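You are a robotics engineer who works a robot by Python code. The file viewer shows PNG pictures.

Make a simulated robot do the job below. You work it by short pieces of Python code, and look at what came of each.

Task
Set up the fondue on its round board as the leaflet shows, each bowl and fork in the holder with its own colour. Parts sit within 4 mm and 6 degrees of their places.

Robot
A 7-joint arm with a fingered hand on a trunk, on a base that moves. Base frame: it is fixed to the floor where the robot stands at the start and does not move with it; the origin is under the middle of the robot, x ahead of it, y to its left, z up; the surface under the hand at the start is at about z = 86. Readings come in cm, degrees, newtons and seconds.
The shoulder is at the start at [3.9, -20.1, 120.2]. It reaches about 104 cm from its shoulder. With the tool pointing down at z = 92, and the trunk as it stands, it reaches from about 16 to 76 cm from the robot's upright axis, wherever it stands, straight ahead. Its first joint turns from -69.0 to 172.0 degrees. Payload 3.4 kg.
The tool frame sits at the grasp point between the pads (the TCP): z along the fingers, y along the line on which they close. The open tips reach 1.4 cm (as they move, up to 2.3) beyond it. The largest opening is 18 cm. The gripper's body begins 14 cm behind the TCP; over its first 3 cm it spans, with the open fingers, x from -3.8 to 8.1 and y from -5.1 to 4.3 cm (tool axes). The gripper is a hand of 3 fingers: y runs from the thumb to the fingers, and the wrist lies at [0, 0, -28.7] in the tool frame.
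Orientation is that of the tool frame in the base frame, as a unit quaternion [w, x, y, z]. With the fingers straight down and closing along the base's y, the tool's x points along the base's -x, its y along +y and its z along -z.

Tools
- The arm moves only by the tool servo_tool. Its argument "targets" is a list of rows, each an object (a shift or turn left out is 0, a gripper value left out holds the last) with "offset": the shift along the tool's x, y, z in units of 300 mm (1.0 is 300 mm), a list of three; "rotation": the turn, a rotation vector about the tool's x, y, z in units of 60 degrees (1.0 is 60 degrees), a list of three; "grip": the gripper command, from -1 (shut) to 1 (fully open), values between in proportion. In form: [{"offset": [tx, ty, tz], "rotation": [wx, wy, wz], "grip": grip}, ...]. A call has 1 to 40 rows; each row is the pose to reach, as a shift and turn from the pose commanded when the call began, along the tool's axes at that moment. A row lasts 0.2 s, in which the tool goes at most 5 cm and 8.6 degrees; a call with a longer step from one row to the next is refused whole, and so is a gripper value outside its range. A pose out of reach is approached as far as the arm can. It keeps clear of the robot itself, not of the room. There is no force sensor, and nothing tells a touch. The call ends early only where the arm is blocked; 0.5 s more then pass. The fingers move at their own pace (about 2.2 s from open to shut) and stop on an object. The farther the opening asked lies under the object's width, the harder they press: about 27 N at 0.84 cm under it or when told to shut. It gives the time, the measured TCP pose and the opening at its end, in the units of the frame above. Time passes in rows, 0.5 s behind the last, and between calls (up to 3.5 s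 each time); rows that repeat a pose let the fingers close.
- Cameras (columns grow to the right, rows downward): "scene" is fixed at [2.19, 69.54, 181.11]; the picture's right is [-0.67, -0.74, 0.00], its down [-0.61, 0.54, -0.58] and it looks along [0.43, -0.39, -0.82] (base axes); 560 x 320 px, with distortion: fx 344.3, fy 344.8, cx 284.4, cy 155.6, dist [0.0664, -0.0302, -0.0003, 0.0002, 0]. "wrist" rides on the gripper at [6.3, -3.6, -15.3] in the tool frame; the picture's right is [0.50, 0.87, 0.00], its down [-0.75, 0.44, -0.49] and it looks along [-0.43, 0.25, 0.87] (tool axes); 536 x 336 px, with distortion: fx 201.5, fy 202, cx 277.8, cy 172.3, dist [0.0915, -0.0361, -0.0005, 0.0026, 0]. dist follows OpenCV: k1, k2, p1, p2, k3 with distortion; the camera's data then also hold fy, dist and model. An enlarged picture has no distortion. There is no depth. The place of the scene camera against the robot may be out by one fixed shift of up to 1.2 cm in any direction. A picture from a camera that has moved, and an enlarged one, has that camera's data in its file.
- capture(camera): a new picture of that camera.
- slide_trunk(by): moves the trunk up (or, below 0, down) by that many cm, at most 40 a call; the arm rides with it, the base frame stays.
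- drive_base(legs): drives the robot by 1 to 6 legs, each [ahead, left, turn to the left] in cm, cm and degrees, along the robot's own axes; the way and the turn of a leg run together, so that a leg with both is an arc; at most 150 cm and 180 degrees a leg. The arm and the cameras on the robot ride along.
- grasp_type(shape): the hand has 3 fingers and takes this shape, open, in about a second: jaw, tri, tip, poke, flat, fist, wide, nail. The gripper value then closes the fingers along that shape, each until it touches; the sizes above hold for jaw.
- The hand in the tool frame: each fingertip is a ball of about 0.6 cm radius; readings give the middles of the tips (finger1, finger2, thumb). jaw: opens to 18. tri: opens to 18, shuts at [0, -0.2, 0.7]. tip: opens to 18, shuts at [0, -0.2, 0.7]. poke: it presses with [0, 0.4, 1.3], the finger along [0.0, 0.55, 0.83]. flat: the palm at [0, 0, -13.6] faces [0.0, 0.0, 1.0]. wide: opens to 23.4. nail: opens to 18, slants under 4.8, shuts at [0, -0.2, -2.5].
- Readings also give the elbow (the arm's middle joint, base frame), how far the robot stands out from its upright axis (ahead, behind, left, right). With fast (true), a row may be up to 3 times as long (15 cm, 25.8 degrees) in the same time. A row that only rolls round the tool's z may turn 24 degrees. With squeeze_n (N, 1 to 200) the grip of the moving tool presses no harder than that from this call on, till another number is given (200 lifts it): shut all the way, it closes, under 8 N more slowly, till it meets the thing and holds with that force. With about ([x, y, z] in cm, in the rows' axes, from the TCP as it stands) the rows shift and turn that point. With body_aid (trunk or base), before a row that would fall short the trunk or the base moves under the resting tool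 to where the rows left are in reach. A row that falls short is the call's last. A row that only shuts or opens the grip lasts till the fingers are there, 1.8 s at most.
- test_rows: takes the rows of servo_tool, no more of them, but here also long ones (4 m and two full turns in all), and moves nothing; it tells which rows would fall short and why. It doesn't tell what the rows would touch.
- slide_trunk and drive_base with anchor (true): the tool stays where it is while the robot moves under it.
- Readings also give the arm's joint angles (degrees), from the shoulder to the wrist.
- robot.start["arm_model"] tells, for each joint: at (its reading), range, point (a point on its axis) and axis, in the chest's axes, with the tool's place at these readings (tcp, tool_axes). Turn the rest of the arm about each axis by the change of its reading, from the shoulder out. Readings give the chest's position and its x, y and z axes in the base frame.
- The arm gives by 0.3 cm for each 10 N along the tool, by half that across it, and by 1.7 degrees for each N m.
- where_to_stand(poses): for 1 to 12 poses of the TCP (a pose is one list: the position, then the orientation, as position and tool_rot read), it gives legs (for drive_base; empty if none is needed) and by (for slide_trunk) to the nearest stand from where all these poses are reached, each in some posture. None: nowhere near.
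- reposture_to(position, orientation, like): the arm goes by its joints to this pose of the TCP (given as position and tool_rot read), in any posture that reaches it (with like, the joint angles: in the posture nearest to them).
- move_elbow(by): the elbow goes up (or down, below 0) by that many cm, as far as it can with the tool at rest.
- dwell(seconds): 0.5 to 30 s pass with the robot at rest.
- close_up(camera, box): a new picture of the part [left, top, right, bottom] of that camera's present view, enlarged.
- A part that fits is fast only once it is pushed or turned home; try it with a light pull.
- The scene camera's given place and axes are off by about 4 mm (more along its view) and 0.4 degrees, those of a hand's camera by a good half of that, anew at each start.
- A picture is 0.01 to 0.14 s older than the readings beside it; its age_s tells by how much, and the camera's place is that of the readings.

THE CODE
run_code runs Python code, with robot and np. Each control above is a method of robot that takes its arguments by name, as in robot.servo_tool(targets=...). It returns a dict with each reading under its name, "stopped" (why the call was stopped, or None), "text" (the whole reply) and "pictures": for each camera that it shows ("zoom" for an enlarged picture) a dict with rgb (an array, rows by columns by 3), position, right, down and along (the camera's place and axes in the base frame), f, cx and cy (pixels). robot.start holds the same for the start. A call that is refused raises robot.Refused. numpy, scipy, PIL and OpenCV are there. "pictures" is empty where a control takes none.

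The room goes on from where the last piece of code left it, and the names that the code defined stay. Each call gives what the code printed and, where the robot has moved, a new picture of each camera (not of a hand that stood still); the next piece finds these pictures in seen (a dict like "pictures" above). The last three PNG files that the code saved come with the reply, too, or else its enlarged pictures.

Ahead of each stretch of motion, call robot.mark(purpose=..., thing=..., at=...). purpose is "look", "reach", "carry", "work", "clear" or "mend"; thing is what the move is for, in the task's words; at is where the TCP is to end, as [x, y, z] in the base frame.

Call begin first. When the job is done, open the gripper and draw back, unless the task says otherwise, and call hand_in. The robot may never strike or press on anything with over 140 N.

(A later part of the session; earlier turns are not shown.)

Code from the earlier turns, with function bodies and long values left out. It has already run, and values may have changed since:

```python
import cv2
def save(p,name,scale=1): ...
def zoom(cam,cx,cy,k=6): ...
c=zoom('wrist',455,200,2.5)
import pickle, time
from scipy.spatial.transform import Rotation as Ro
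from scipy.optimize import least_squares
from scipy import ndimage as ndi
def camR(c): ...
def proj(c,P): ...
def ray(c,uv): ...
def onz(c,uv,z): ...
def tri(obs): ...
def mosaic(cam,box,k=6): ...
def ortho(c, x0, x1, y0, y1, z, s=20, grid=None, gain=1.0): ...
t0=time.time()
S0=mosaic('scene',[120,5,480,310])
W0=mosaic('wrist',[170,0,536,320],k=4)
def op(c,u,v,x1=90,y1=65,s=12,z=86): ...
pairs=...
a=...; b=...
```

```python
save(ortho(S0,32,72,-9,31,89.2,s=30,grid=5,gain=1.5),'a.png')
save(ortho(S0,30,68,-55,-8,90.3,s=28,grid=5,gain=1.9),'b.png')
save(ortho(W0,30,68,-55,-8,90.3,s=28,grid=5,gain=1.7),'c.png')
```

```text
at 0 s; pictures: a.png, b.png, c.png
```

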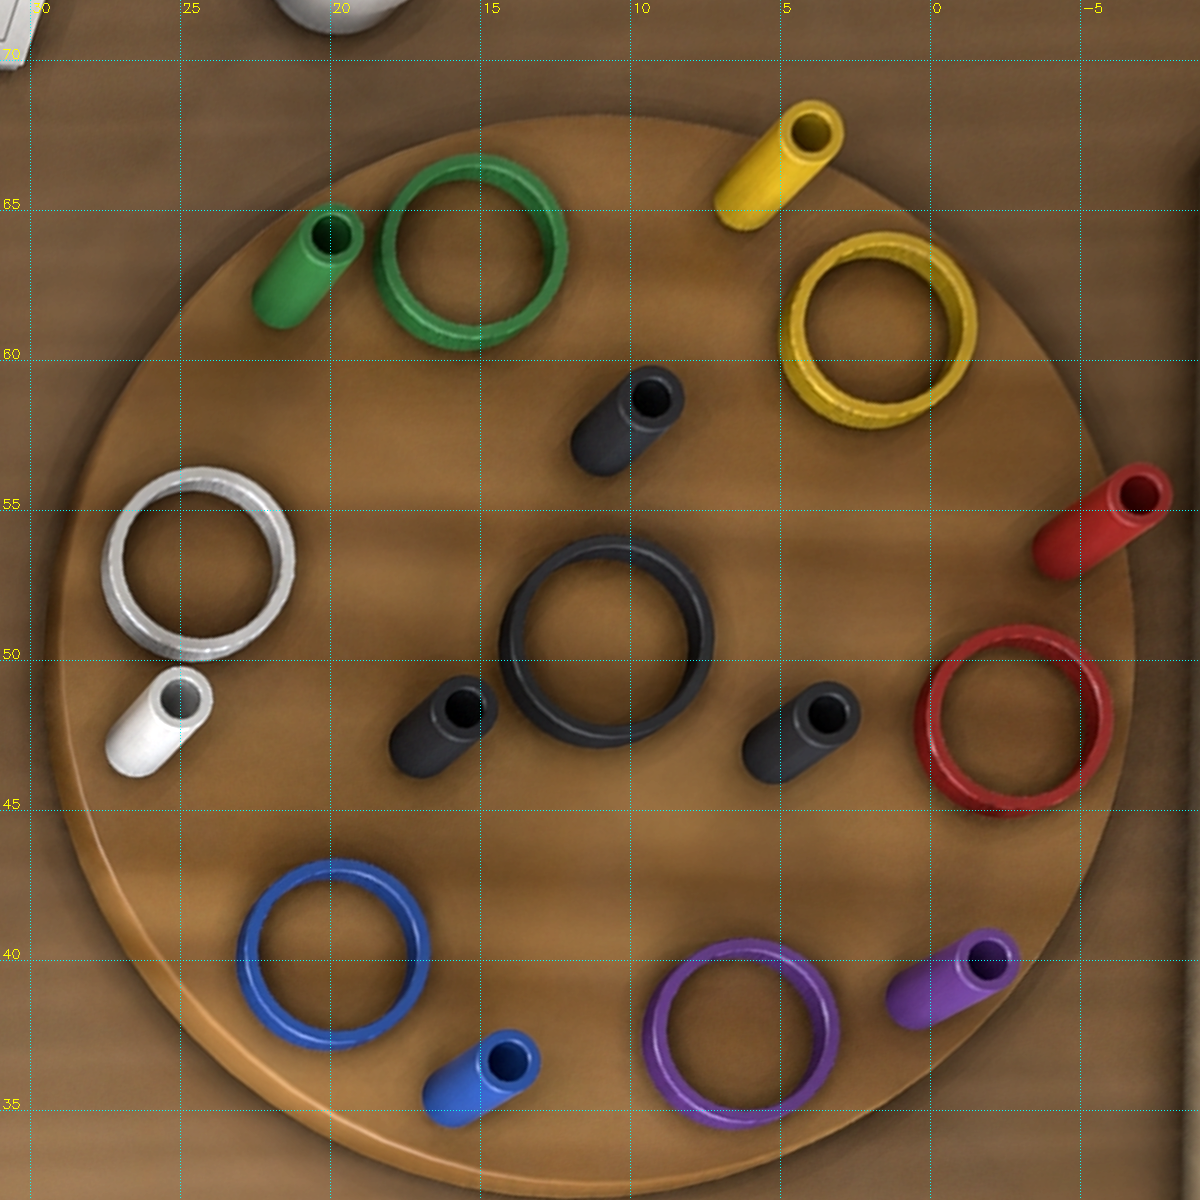

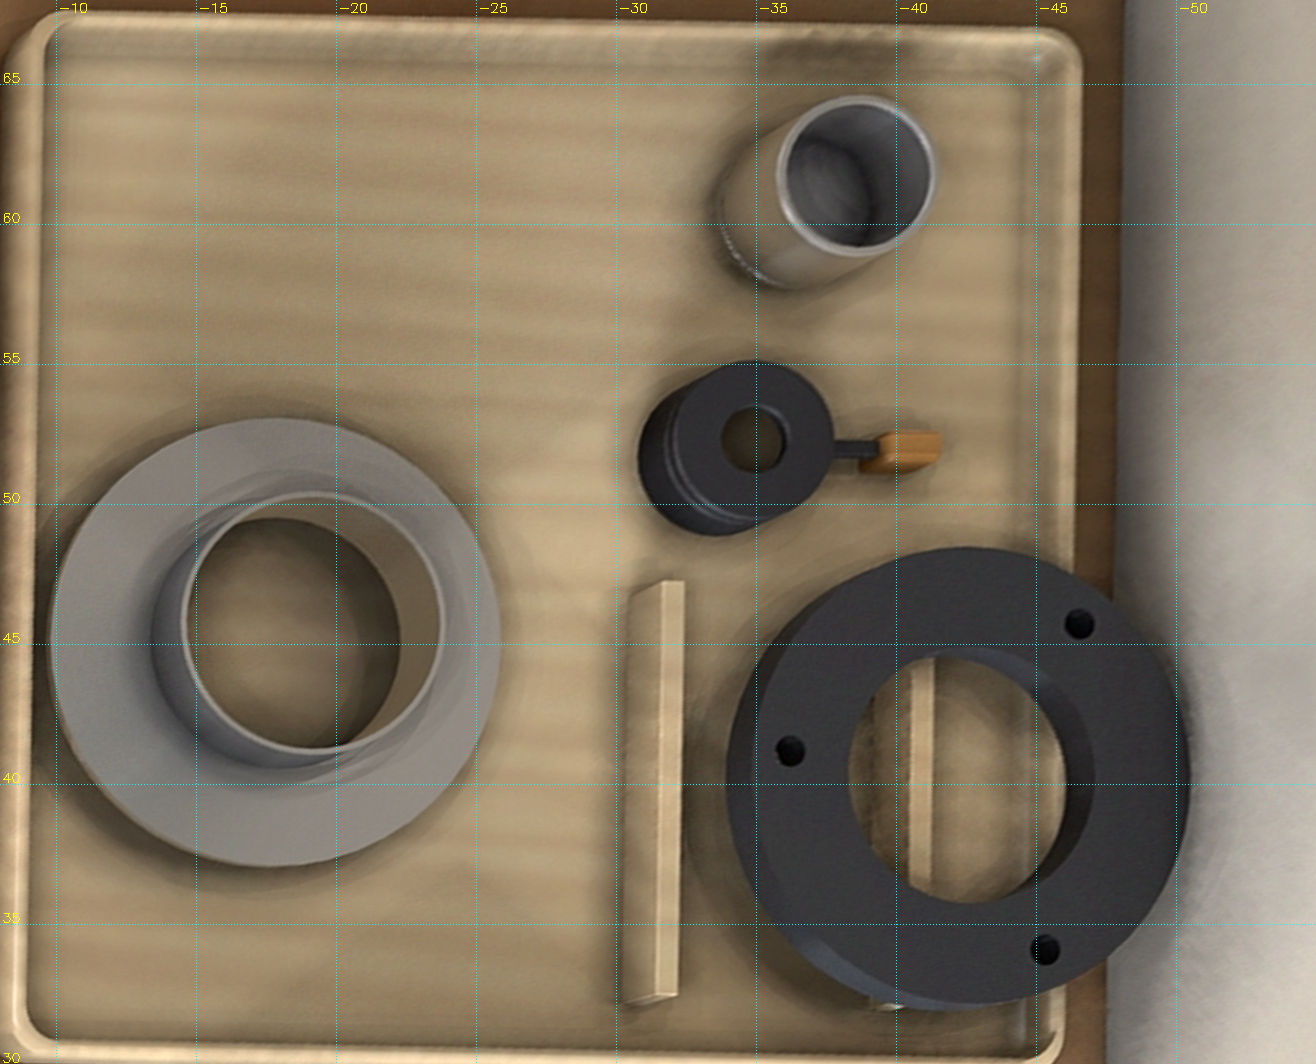

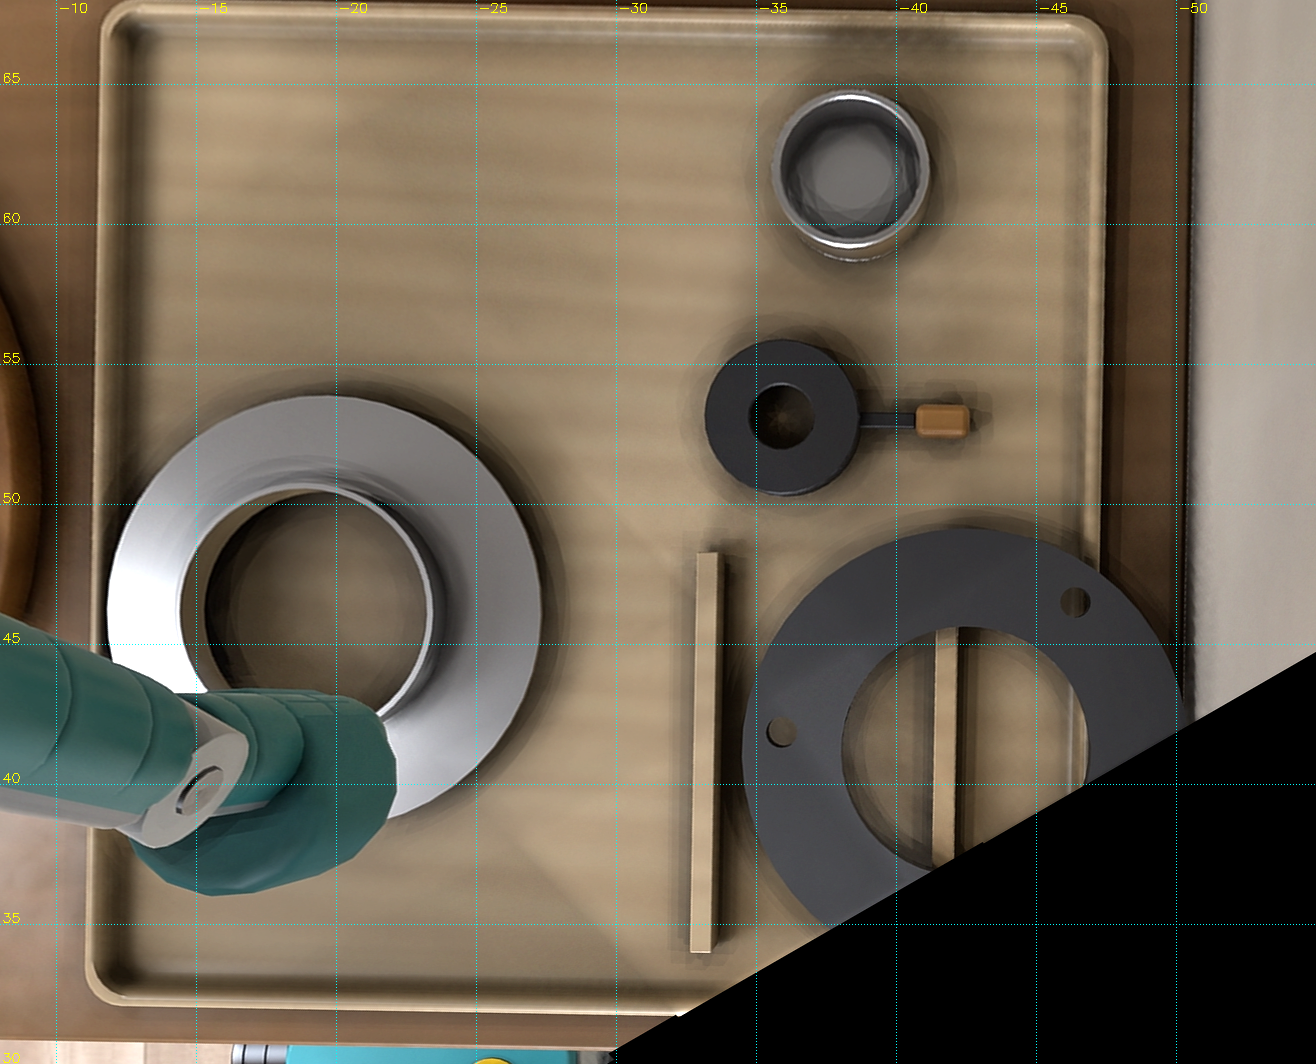

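```python
def basis(n):
    n=np.asarray(n,float)/np.linalg.norm(n); a=np.array([1.,0,0]) if abs(n[0])<.9 else np.array([0,1.,0])
    e1=a-n*(a@n); e1/=np.linalg.norm(e1); return e1,np.cross(n,e1),n
def circ(C,r,n=(0,0,1),a=None):
    if a is None: a=np.linspace(0,2*np.pi,120,endpoint=False)
    e1,e2,_=basis(n); return np.asarray(C)+r*(np.cos(a)[:,None]*e1+np.sin(a)[:,None]*e2)
def smooth(c):
    if '_g' not in c: c['_g']=cv2.GaussianBlur(np.sqrt(c['rgb'].astype(np.float32))*16,(0,0),0.8)
    return c['_g']
def edgepts(c,C,r,w=0.25,n=(0,0,1),arc=None,sign=0,N=90,minstr=1.0):
    a=np.linspace(0,2*np.pi,N,endpoint=False)
    if arc is not None:
        d=c['position']-np.asarray(C); e1,e2,_=basis(n); a0=np.arctan2(d@e2,d@e1)
        if arc=='far': a=a0+np.pi+np.linspace(-1.45,1.45,N//2)
        elif arc=='near': a=a0+np.linspace(-1.45,1.45,N//2)
        else: a=np.concatenate([np.radians(np.arange(l,h,360/N)) for l,h in arc])
    rs=np.linspace(r-w,r+w,41)
    P=np.stack([circ(C,x,n,a) for x in rs],1); uv=proj(c,P).astype(np.float32)
    H,W=c['rgb'].shape[:2]
    ok=((uv[...,0]>2)&(uv[...,0]<W-3)&(uv[...,1]>2)&(uv[...,1]<H-3)).all(1)
    g=smooth(c); I=np.stack([ndi.map_coordinates(g[...,k],[uv[...,1],uv[...,0]],order=1) for k in range(3)],-1)
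    D=ndi.gaussian_filter1d(I,1.5,axis=1,order=1)
    L=np.linalg.norm(uv[:,-1]-uv[:,0],axis=1)/40
    G=np.linalg.norm(D,axis=-1) if sign==0 else sign*D.sum(-1)/1.73
    G=G/L[:,None]
    out=[]
    for i in np.where(ok)[0]:
        j=int(np.argmax(G[i]))
        if j<2 or j>38 or G[i,j]<minstr: continue
        d=.5*(G[i,j-1]-G[i,j+1])/(G[i,j-1]-2*G[i,j]+G[i,j+1]-1e-9)
        out.append(uv[i,j]+d*(uv[i,j+1]-uv[i,j-1])/2)
    return np.array(out).reshape(-1,2)
def onplane(c,uv,C,n):
    d=ray(c,uv); n=np.asarray(n,float); t=((np.asarray(C)-c['position'])@n)/(d@n); return c['position']+d*t[...,None]
def fitc(c,C,r,w=0.25,n=(0,0,1),fixr=False,it=3,**k):
    C=np.array(C,float); e1,e2,n=basis(n)
    for i in range(it):
        uv=edgepts(c,C,r,w if i==0 else max(w/2**i,min(w,0.1)),n,**k)
        if len(uv)<8: return dict(C=C,r=r,rms=9,n=0,uv=uv,c=c,nn=n)
        Q=onplane(c,uv,C,n)-C; q=np.stack([Q@e1,Q@e2],1)
        f=lambda p:np.linalg.norm(q-p[:2],axis=1)-(r if fixr else p[2])
        s=least_squares(f,[0,0,r],loss='cauchy',f_scale=0.03)
        C=C+s.x[0]*e1+s.x[1]*e2; res=f(s.x)
        if not fixr: r=s.x[2]
    inl=np.abs(res)<0.07
    return dict(C=C,r=r,rms=float(np.sqrt(np.mean(res[inl]**2))),n=int(inl.sum()),uv=uv[inl],c=c,nn=n)
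def pr(k,F): print(k,F['C'],'r %.2f rms %.3f n %d'%(F['r'],F['rms'],F['n']))
def tile(Fs,name,S=260,cols=5,gain=1.6,m=1.5):
    ims=[]
    for k,F in Fs.items():
        c=F['c']; uv=proj(c,circ(F['C'],F['r'],F['nn'])); ce=uv.mean(0); h=max(np.ptp(uv,axis=0))/2*m+4; s=S/(2*h)
        A=np.array([[s,0,S/2-s*ce[0]],[0,s,S/2-s*ce[1]]])
        im=cv2.warpAffine(c['rgb'],A,(S,S),flags=cv2.INTER_CUBIC); im=np.clip(im*float(gain),0,255).astype(np.uint8)
        for p in (uv[::3]-ce)*s+S/2: cv2.circle(im,(int(round(p[0])),int(round(p[1]))),1,(0,255,255),-1)
        cv2.putText(im,str(k),(3,14),0,.5,(255,255,0),1); ims.append(im)
    while len(ims)%cols: ims.append(np.zeros((S,S,3),np.uint8))
    save(np.vstack([np.hstack(ims[i:i+cols]) for i in range(0,len(ims),cols)]),name)
def lift(c,P,z): return onz(c,proj(c,np.array(P,float)),z)
def o2(u,v): return [72-v/30,31-u/30,89.2]
FS={}
for k,(u,v) in dict(gS=(331,235),yS=(811,131),rS=(1139,494),pS=(987,960),bS=(507,1061),wS=(180,699)).items():
    FS[k]=fitc(S0,lift(S0,o2(u,v),91.7),0.66,0.2,sign=1)
for k,(u,v) in dict(L0=(651,398),L1=(464,708),L2=(827,714)).items():
    FS[k]=fitc(S0,lift(S0,o2(u,v),91.2),0.66,0.2,sign=1)
FS['cup']=fitc(S0,[61.7,-38.6,90.3],2.82,.15,sign=-1)
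FS['fuel']=fitc(S0,lift(S0,[79.75,-51.4,86],91.2),2.2,.2,sign=-1)
FS['lidh']=fitc(S0,lift(S0,[52.3,-34.9,90.3],89.5),1.2,.15)
FS['collar']=fitc(S0,[45.8,-19.2,90.3],4.65,.12,sign=-1)
FW={}
for k,P in dict(yS=[65.75,5.83,91.77],rS=[54.11,-4.78,91.84],pS=[39.15,0.02,91.72],bS=[35.94,15.52,91.58],wS=[47.57,26.06,91.53]).items():
    FW[k]=fitc(W0,lift(W0,P,91.7),0.66,0.3,sign=1)
FW['cup']=fitc(W0,[61.9,-38.4,90.3],2.82,.15,sign=-1)
FW['fuel']=fitc(W0,[75.49,-44.82,91.23],2.2,.2,sign=-1)
FW['lidh']=fitc(W0,lift(W0,[53.15,-35.9,90.3],89.5),1.2,.15)
for k,F in FS.items(): pr(k,F)
for k,F in FW.items(): pr('W'+k,F)
tile({**FS,**{'W'+k:v for k,v in FW.items()}},'a.png',S=200,cols=7)
```

```text
gS [62.47 21.28 91.7 ] r 0.63 rms 0.014 n 90
yS [65.79  5.74 91.7 ] r 0.63 rms 0.014 n 90
rS [54.04 -4.9  91.7 ] r 0.62 rms 0.013 n 90
pS [38.96  0.01 91.7 ] r 0.63 rms 0.012 n 90
bS [35.67 15.57 91.7 ] r 0.64 rms 0.009 n 90
wS [47.43 26.19 91.7 ] r 0.64 rms 0.010 n 90
L0 [57.48 10.6  91.2 ] r 0.61 rms 0.017 n 90
L1 [47.37 16.69 91.2 ] r 0.61 rms 0.015 n 90
L2 [47.17  4.85 91.2 ] r 0.61 rms 0.017 n 90
cup [ 61.7  -38.59  90.3 ] r 2.89 rms 0.025 n 86
fuel [ 75.55 -44.85  91.2 ] r 2.20 rms 0.030 n 81
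lidh [ 52.71 -35.85  89.5 ] r 1.19 rms 0.026 n 90
collar [ 45.75 -19.19  90.3 ] r 4.72 rms 0.019 n 90
WyS [65.76  5.85 91.7 ] r 0.62 rms 0.029 n 89
WrS [54.17 -4.62 91.7 ] r 0.63 rms 0.018 n 90
WpS [39.31  0.19 91.7 ] r 0.65 rms 0.024 n 88
WbS [36.07 15.42 91.7 ] r 0.63 rms 0.031 n 88
WwS [47.61 25.89 91.7 ] r 0.64 rms 0.030 n 85
Wcup [ 61.97 -38.38  90.3 ] r 2.82 rms 0.017 n 90
Wfuel [ 75.55 -44.85  91.23] r 2.13 rms 0.012 n 90
Wlidh [ 53.22 -35.79  89.5 ] r 1.16 rms 0.021 n 90
at 0 s; pictures: a.png
```

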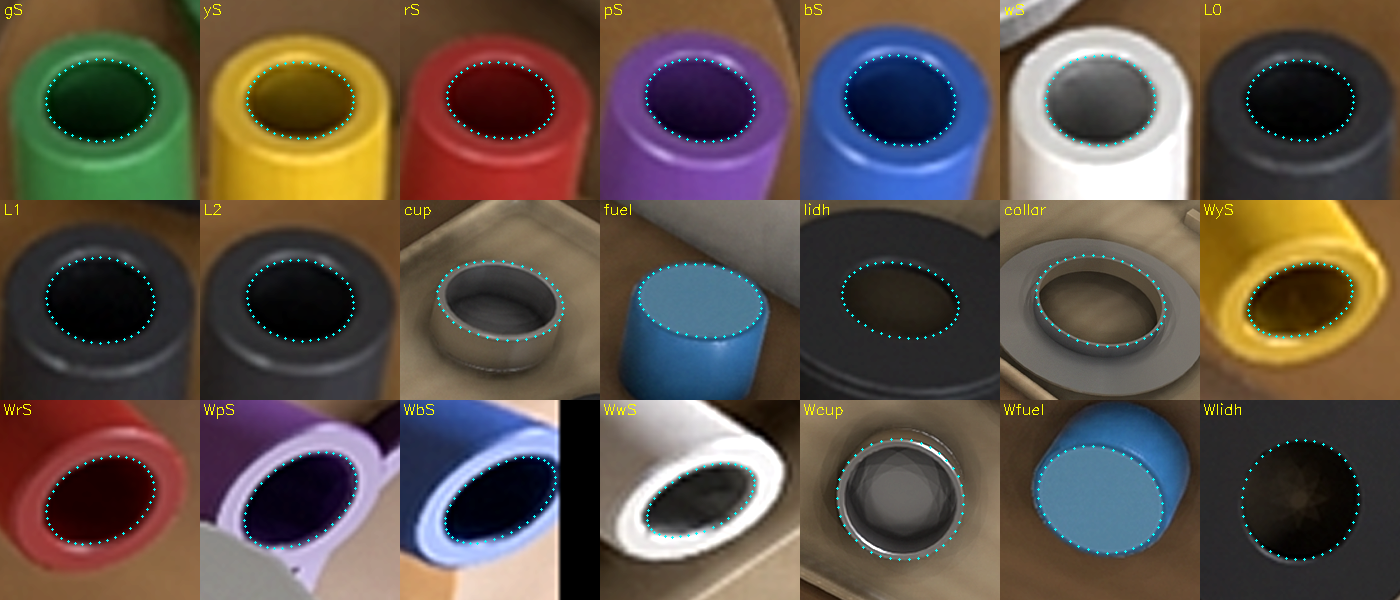

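```python
OBS=[]   # (name, camdict, kind, uv, sigma_rad)
CAL=dict(scene=np.zeros(6),wrist=np.zeros(6))
def kind(c): return 'scene' if np.linalg.norm(np.array(c.get('p0',c['position']))-[2.19,69.54,181.11])<.1 else 'wrist'
def cor(c,x=None):
    if 'p0' not in c: c['p0']=np.array(c['position'],float); c['R0']=camR(c)
    x=CAL[kind(c)] if x is None else x
    R=Ro.from_rotvec(np.radians(x[3:])).as_matrix()@c['R0']
    c['position']=c['p0']+x[:3]@c['R0']; c['right'],c['down'],c['along']=R
    return c
def addobs(name,c,uv,sig=0.025):
    if 'p0' not in c: c['p0']=np.array(c['position'],float); c['R0']=camR(c)
    d=ray(c,np.asarray(uv,float))@camR(c).T
    OBS.append((name,c['p0'].copy(),c['R0'].copy(),kind(c),d,sig))
def addfit(name,F,sig=0.025): addobs(name,F['c'],proj(F['c'],F['C']),sig)
cols=['g','y','r','p','b','w']
def boardpts(b):
    cx,cy,th,RS,zS,RL,zL,thL,RR,zR,thR=b; o={}
    for i,k in enumerate(cols):
        a=np.radians(th-60*i); o[k+'S']=np.array([cx+RS*np.cos(a),cy+RS*np.sin(a),zS])
        a=np.radians(thR-60*i); o[k+'R']=np.array([cx+RR*np.cos(a),cy+RR*np.sin(a),zR])
    for i in range(3):
        a=np.radians(thL+120*i); o['L%d'%i]=np.array([cx+RL*np.cos(a),cy+RL*np.sin(a),zL])
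    o['cR']=np.array([cx,cy,zR]); return o
B=np.array([50.7,10.65,42,15.8,91.4,6.8,90.9,-1,13.9,88.7,19.]); PT={}
def bundle(show=True):
    global B,PT
    bn=boardpts(B); names=sorted({o[0] for o in OBS if o[0] not in bn and sum(p[0]==o[0] for p in OBS)>1})
    obs=[o for o in OBS if o[0] in bn or o[0] in names]
    views=sorted({tuple(o[1]) for o in obs if o[3]=='wrist'})
    def rays(o,xs,xw,xv):
        x=xs if o[3]=='scene' else xw+xv[views.index(tuple(o[1]))]
        R=Ro.from_rotvec(np.radians(x[3:])).as_matrix()@o[2]; return o[1]+x[:3]@o[2],R
    P0=[]
    for n in names:
        A=np.zeros((3,3));b=np.zeros(3)
        for o in obs:
            if o[0]==n:
                p,R=rays(o,CAL['scene'],CAL['wrist'],np.zeros((len(views),6))); d=o[4]@R; M=np.eye(3)-np.outer(d,d);A+=M;b+=M@p
        P0.append(np.linalg.solve(A+1e-9*np.eye(3),b))
    nv=len(views); B0=B.copy()
    def un(v): return v[:6],v[6:12],v[12:23],v[23:23+6*nv].reshape(-1,6),v[23+6*nv:].reshape(-1,3)
    def f(v,raw=False):
        xs,xw,b,xv,P=un(v); pts=boardpts(b); pts.update(zip(names,P)); r=[]; cache={}
        for o in obs:
            key=tuple(o[1])
            if key not in cache: cache[key]=rays(o,xs,xw,xv)
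            p,R=cache[key]; q=R@(pts[o[0]]-p); d=o[4]; e=q-d*(q@d)
            r.append(e if raw else e/o[5])
        if raw: return r
        r=np.array(r).ravel(); r=r/np.sqrt(np.sqrt(1+(r/3)**2))
        return np.concatenate([r,xs/[.65,.65,.75,.25,.25,.25],xw/[.15,.15,.2,.18,.18,.18],(xv/[.03,.03,.03,.04,.04,.04]).ravel(),(b-B0)/30])
    s=least_squares(f,np.concatenate([CAL['scene'],CAL['wrist'],B,np.zeros(6*nv),np.ravel(P0)]),x_scale='jac')
    xs,xw,b,xv,P=un(s.x); CAL['scene']=xs;CAL['wrist']=xw;B=b.copy(); PT=boardpts(B); PT.update(zip(names,P))
    sd=np.sqrt(np.diag(np.linalg.pinv(s.jac.T@s.jac)))
    e=np.linalg.norm(f(s.x,True),axis=1)
    print('scene',xs,'wrist',xw,'\nB',B,'\nsdB',sd[12:23],'rms %.3f'%np.sqrt(np.mean(e**2)),'worst',[(obs[i][0],obs[i][3],round(e[i],2)) for i in np.argsort(-e)[:4]])
    if show:
        for n,p in zip(names,P): print(n,p)
    return xv
for k,F in FS.items(): addfit(k,F,0.02 if k[0] in 'L' or k[-1]=='S' else 0.04)
for k,F in FW.items(): addfit(k,F,0.025 if k[-1]=='S' else 0.04)
# stand-ring holes
def o3(u,v): return [68-v/28,-8-u/28,90.3]
H={}
for k,(c,u,v) in dict(h1=(S0,1079,623),h2=(S0,790,750),h3=(S0,1044,950),Wh1=(W0,1075,602),Wh2=(W0,781,732)).items():
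    H[k]=fitc(c,o3(u,v),.53,.15); pr(k,H[k]); addfit(k[-2:],H[k],.04)
H['Wcollar']=fitc(W0,[46.2,-19.0,90.3],4.55,.15,sign=-1,arc=[(-100,90)]); pr('Wc',H['Wcollar']); addfit('collar',H['Wcollar'],.06)
bundle(); cor(S0);cor(W0)
tile(H,'a.png',S=200,cols=6,gain=2.5)
```

```text
h1 [ 45.71 -46.56  90.3 ] r 0.53 rms 0.027 n 89
h2 [ 41.17 -36.23  90.3 ] r 0.53 rms 0.028 n 81
h3 [ 34.07 -45.34  90.3 ] r 0.52 rms 0.022 n 89
Wh1 [ 46.49 -46.41  90.3 ] r 0.54 rms 0.013 n 90
Wh2 [ 41.84 -35.91  90.3 ] r 0.55 rms 0.011 n 90
Wc [ 46.14 -18.85  90.3 ] r 4.61 rms 0.011 n 40
scene [-0.12  0.37  0.4   0.06  0.3  -0.03] wrist [-0.01  0.01 -0.04  0.02  0.01 -0.07] 
B [51.02 11.39 42.06 15.82 91.19  6.81 90.59 -0.92 13.9  88.7  19.  ] 
sdB [ 0.21  0.32  0.14  0.09  0.32  0.04  0.32  0.18 30.   30.   30.  ] rms 0.008 worst [('bS', 'wrist', np.float64(0.02)), ('pS', 'wrist', np.float64(0.02)), ('rS', 'wrist', np.float64(0.01)), ('wS', 'wrist', np.float64(0.01))]
collar [ 46.15 -18.43  89.63]
cup [ 62.4  -38.26  89.16]
fuel [ 76.6  -44.95  89.72]
h1 [ 46.47 -46.51  88.92]
h2 [ 41.73 -35.73  89.31]
lidh [ 53.41 -35.58  88.31]
at 0 s; pictures: a.png
```

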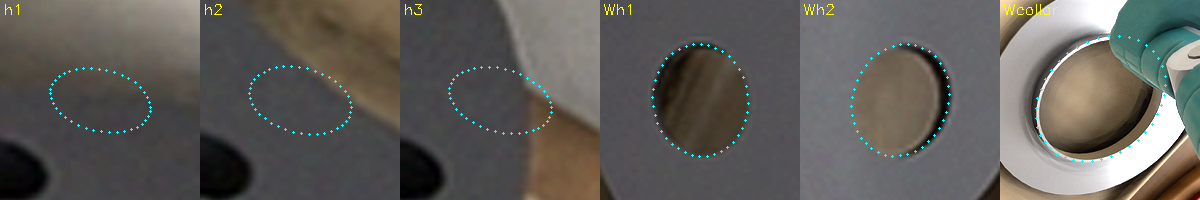

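```python
RD=Ro.from_quat([0,1,0,0]).as_matrix()   # fingers down, tool y = base y
def Rz(a): return Ro.from_euler('z',a,degrees=True).as_matrix()
def Rax(ax,a): return Ro.from_rotvec(np.radians(a)*np.asarray(ax,float)/np.linalg.norm(ax)).as_matrix()
def down(thumb): return Rz(thumb+90)@RD      # thumb = compass angle (base) at which the thumb stands
def q(R): x,y,z,w=Ro.from_matrix(R).as_quat(); return [float(w),float(x),float(y),float(z)]
def Rq(qq): return Ro.from_quat([qq[1],qq[2],qq[3],qq[0]]).as_matrix()
def pose(p,R): return [float(v) for v in p]+q(R)
cmd=[np.array(robot.start['position']),RD.copy()]; last=robot.start
def rel(p,R,g=None):
    d={'offset':[float(v) for v in cmd[1].T@(np.asarray(p)-cmd[0])/30],'rotation':[float(v) for v in np.degrees(Ro.from_matrix(cmd[1].T@R).as_rotvec())/60]}
    if g is not None: d['grip']=float(g)
    return d
for nm,ps in dict(cup=[pose([62.4,-38.3,89],down(-60)),pose([51,11.4,90],down(-60))],fuel=[pose([76.6,-45,89],down(90)),pose([51,11.4,92],down(90))],
   pot=[pose([85,-26,93],down(180)),pose([85,-26,110],down(180)),pose([51,11.4,108],down(180))],ring=[pose([41,-42.5,89],down(90)),pose([51,11.4,100],down(90))]).items():
    print(nm,robot.where_to_stand(poses=ps)['text'])
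print(robot.test_rows(targets=[rel([62.4,-38.3,100],down(-60)),rel([62.4,-38.3,89],down(-60)),rel([51,11.4,100],down(-60)),rel([51,11.4,90],down(-60)),rel([76.6,-45,100],down(-30)),rel([76.6,-45,89],down(-30))])['text'])
save(ortho(S0,60,102,-58,-10,86,s=22,grid=5,gain=1.7),'a.png');save(ortho(W0,60,102,-58,-10,86,s=22,grid=5,gain=1.7),'b.png')
```

```text
cup legs: []
by: -10.0
fuel legs: [[7.5, 0.0, 0.0]]
by: -20.0
pot legs: [[7.5, -15.0, 0.0], [0.0, 0.0, 90.0]]
by: 10.0
ring legs: []
by: 0.0
would fall short: row 3, 4, 5, 6 (row 3: joint 2, 3 at its end (1 is at the shoulder); short by 35.3 cm and 0.0 degrees; the last pose is in reach with the trunk moved by -5.0 cm; with body_aid the robot looks for a place from which the rows are in reach)
fingertips at the last pose, as now bent (base frame): [[68.1, -49.7, 88.4], [76.4, -35.4, 88.4], [84.7, -49.8, 88.4]]
at 0 s; pictures: scene, wrist, a.png, b.png
```

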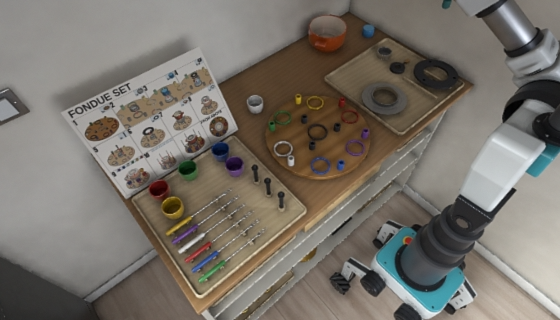

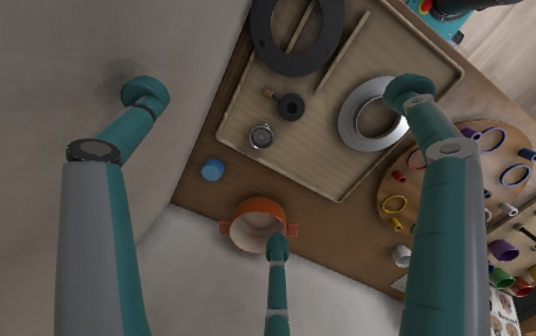

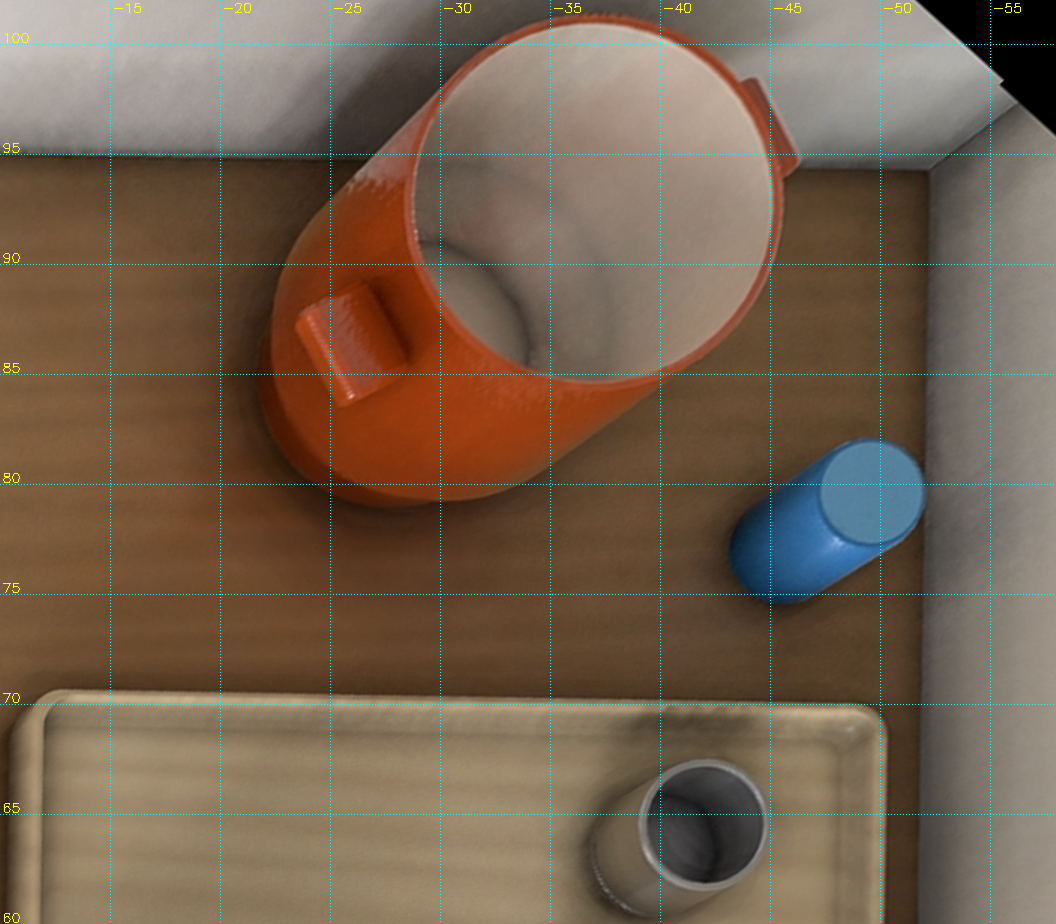

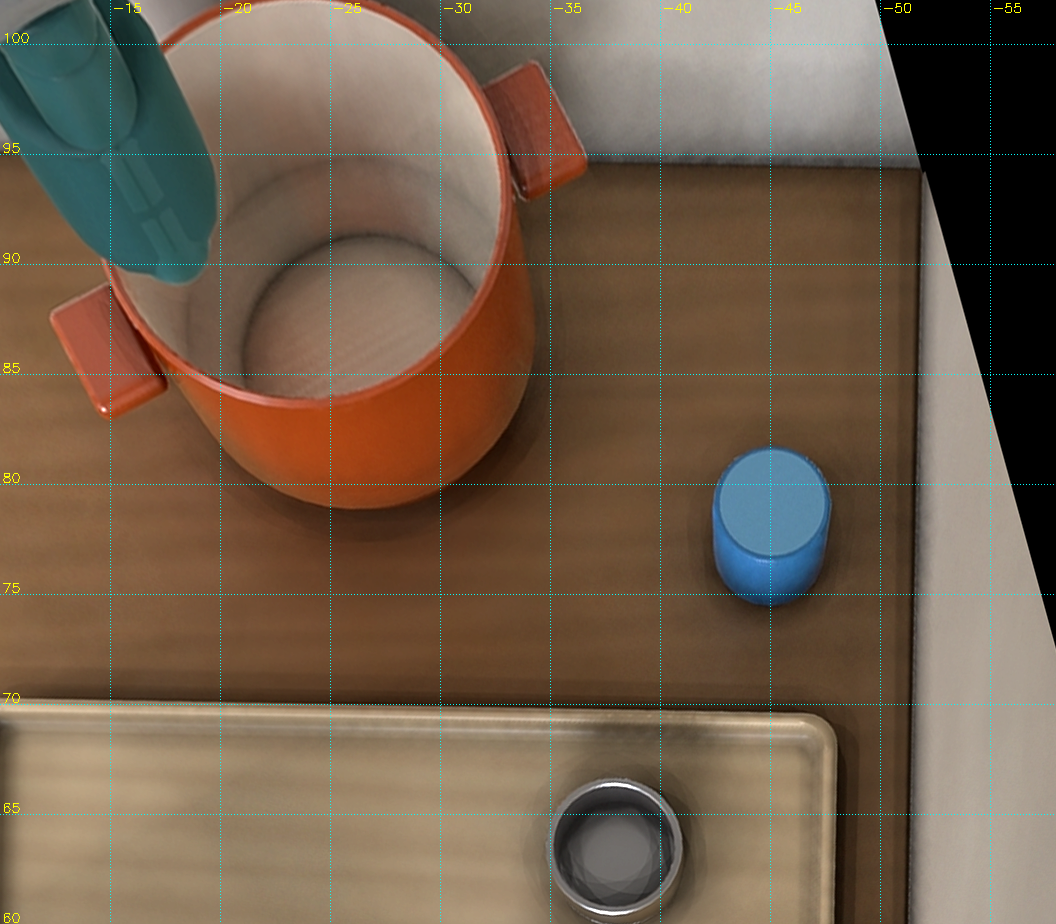

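```python
S1=mosaic('scene',[0,0,560,320],k=2); cor(S1)
save(S1,'a.png',1.3)
save(ortho(S1,-45,60,-70,110,5,s=8,grid=10,gain=1.4),'b.png')
AM=robot.start['arm_model']; Q0=np.array(AM['at']); QR=np.array(AM['range']); AP=np.array(AM['point']); AX=np.array(AM['axis']); AX/=np.linalg.norm(AX,axis=1)[:,None]
TA=np.array(AM['tool_axes']).T; U,_,Vt=np.linalg.svd(TA); TA=U@Vt; TP=np.array(AM['tcp'])
def rod(a,t):
    K=np.array([[0,-a[2],a[1]],[a[2],0,-a[0]],[-a[1],a[0],0]]); return np.eye(3)+np.sin(t)*K+(1-np.cos(t))*K@K
def chest(r):
    M=np.array(r['chest axes']).T; U,_,Vt=np.linalg.svd(M); return np.array(r['chest position']),U@Vt
def fk(qd,ch):
    t,R=ch[0].copy(),ch[1].copy(); pts=[];axs=[]
    for i in range(7):
        pts.append(R@AP[i]+t); axs.append(R@AX[i])
        Ri=rod(AX[i],np.radians(qd[i]-Q0[i])); t=t+R@(AP[i]-Ri@AP[i]); R=R@Ri
    return R@TP+t,R@TA,np.array(pts),np.array(axs)
p,R,pts,axs=fk(Q0,chest(robot.start)); print(p,R,pts)
p,R,pts,axs=fk(np.zeros(7),(np.zeros(3),np.eye(3))); print(p,R,pts,axs)
```

```text
[ 52.5  -39.12 118.62] [[-1. -0.  0.]
 [-0.  1. -0.]
 [-0. -0. -1.]] [[  3.88 -12.74 120.19]
 [  3.88 -20.23 120.18]
 [ 12.25 -15.74 126.75]
 [ 32.99  -8.21 142.52]
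 [ 38.85 -18.07 145.33]
 [ 52.43 -39.02 147.34]
 [ 52.44 -39.03 141.84]]
[   1.93  -26.65 -102.59] [[ 0.  1.  0.]
 [ 1. -0. -0.]
 [-0.  0. -1.]] [[  1.6  -12.25   0.08]
 [  1.6  -19.74   0.1 ]
 [  1.63 -19.77 -11.44]
 [  4.94 -19.85 -38.36]
 [  1.76 -19.87 -49.74]
 [  1.84 -26.58 -73.87]
 [  1.86 -26.59 -79.38]] [[-0. -1.  0.]
 [-1.  0. -0.]
 [ 0. -0. -1.]
 [-0. -1.  0.]
 [ 0. -0. -1.]
 [-0. -1.  0.]
 [ 0. -0. -1.]]
at 0 s; pictures: a.png, b.png
```

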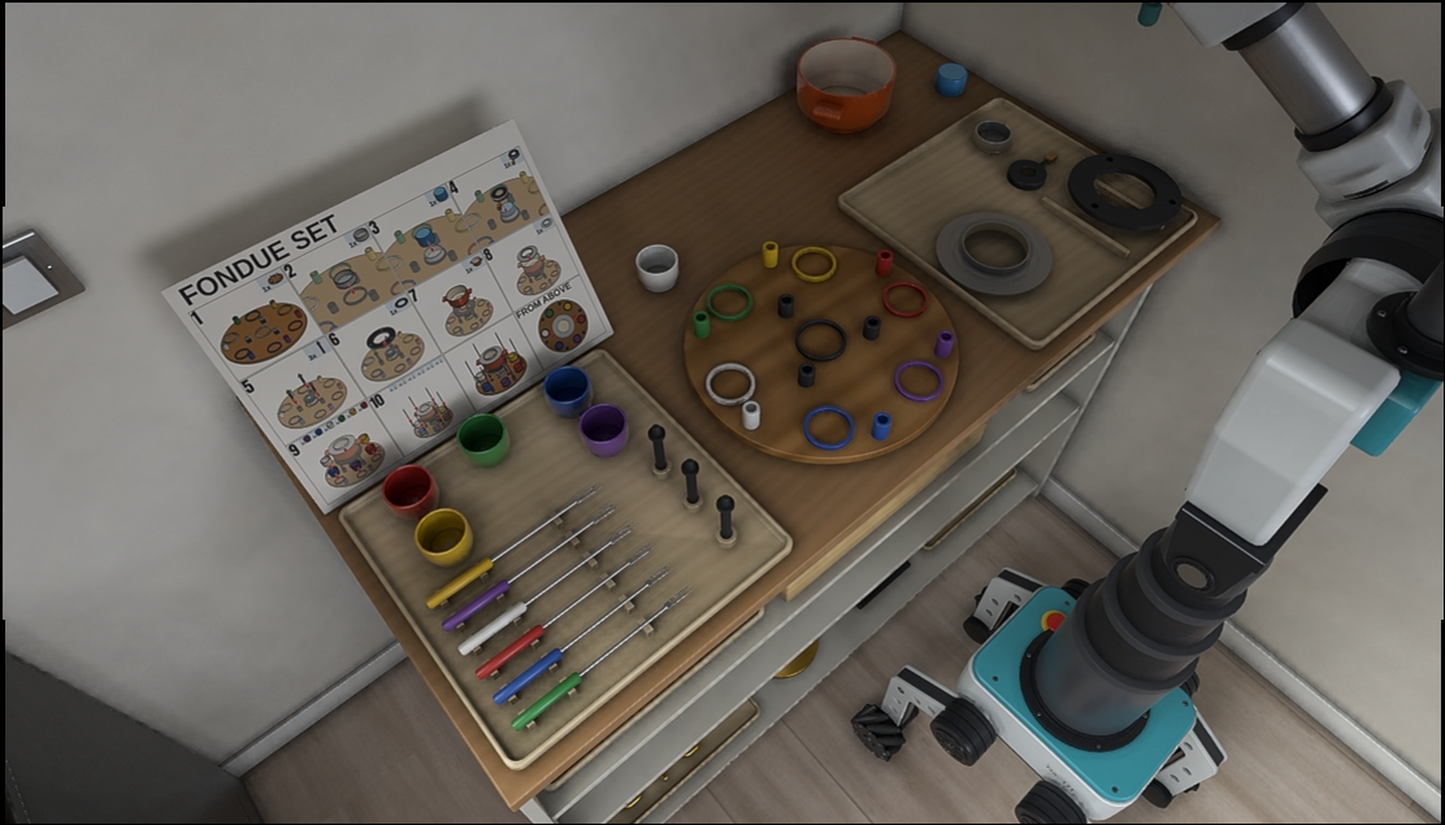

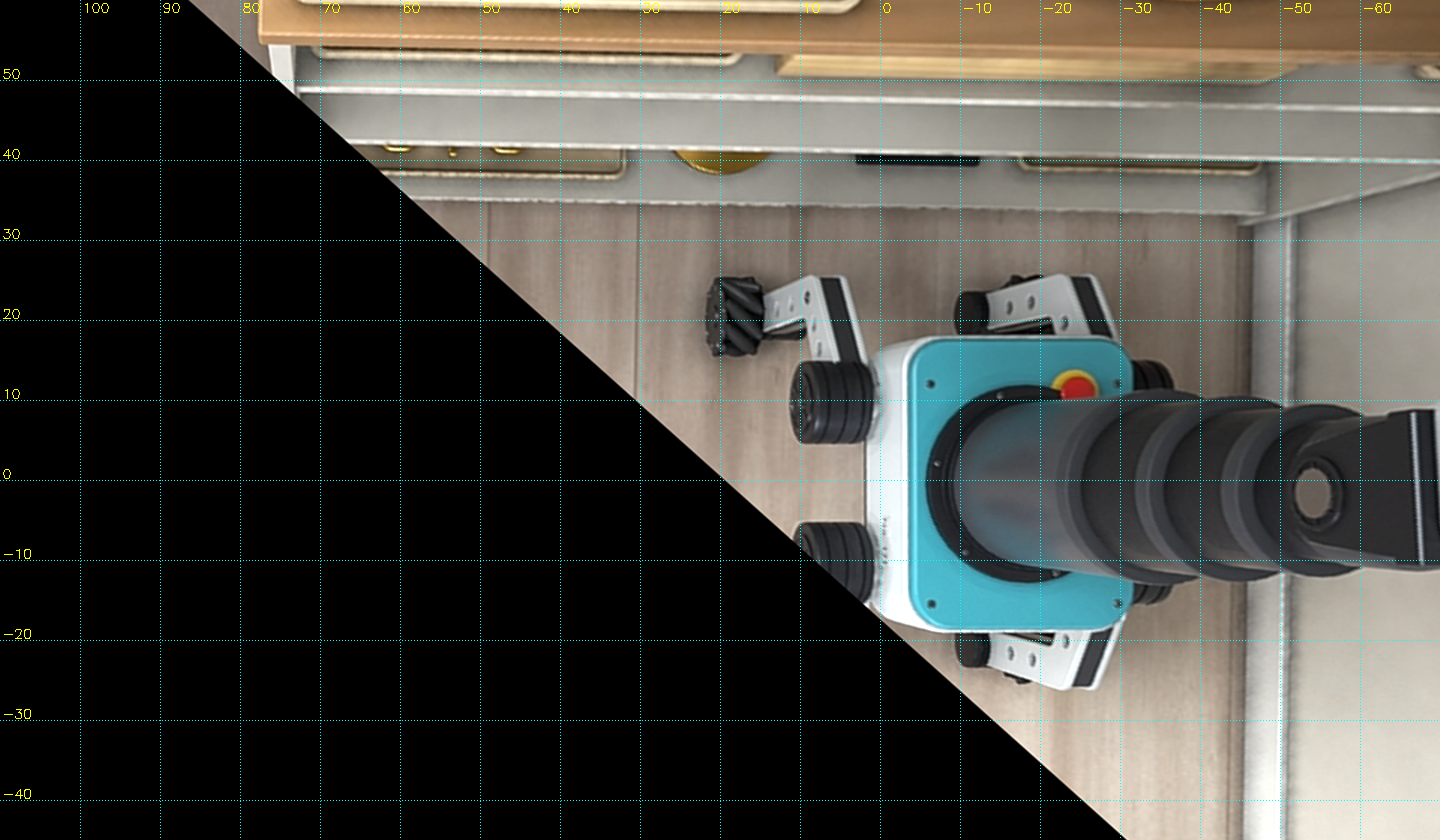

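```python
def draw_arm(c,r,name,gain=1.3,scale=1):
    p,R,pts,axs=fk(np.array(r['joint angles']),chest(r)); im=np.clip(c['rgb']*gain,0,255).astype(np.uint8).copy()
    uv=proj(c,np.vstack([pts,p]))
    for i,u in enumerate(uv):
        cv2.circle(im,tuple(int(x) for x in u),3,(255,0,0),-1); cv2.putText(im,str(i+1),tuple(int(x) for x in u+4),0,.6,(255,255,0),1)
    for i in range(7):
        a=proj(c,np.array([pts[i]-5*axs[i],pts[i]+5*axs[i]])); cv2.line(im,tuple(int(x) for x in a[0]),tuple(int(x) for x in a[1]),(0,255,0),1)
    save(im,name,scale); return uv
print(draw_arm(S1,robot.start,'a.png',scale=1.2))
def ik(p,R,ch,q0,w=0.3,it=60):
    qd=np.array(q0,float)
    for i in range(it):
        pp,RR,pts,axs=fk(qd,ch); e=np.concatenate([(p-pp)/30,Ro.from_matrix(R@RR.T).as_rotvec()])
        if np.linalg.norm(e)<2e-4: return qd,True
        J=np.vstack([np.cross(axs,pp-pts).T/30,axs.T]); free=np.ones(7)
        for _ in range(3):
            Jf=J*free; dq=Jf.T@np.linalg.solve(Jf@Jf.T+1e-4*np.eye(6),e); dq=np.degrees(dq); dq*=min(1,20/max(np.abs(dq).max(),1e-9))
            bad=((qd+dq<QR[:,0])|(qd+dq>QR[:,1]))&(free>0)
            if not bad.any(): break
            qd[bad]=np.clip(qd+dq,QR[:,0],QR[:,1])[bad]; free[bad]=0
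        qd=np.clip(qd+dq*free,QR[:,0],QR[:,1])
    return qd,False
CH0=chest(robot.start)
def chest_at(x,y,h,dz=0): return Rz(h)@(CH0[0]-[0.07,0.09,0])+[x,y,dz],Rz(h)@CH0[1]
```

```text
[[1081.15  215.07]
 [1109.53  184.66]
 [1055.93  124.37]
 [ 918.03  -56.99]
 [ 930.45 -131.96]
 [ 931.3  -232.17]
 [ 914.1  -183.38]
 [ 856.67  -20.05]]
at 0 s; pictures: a.png
```

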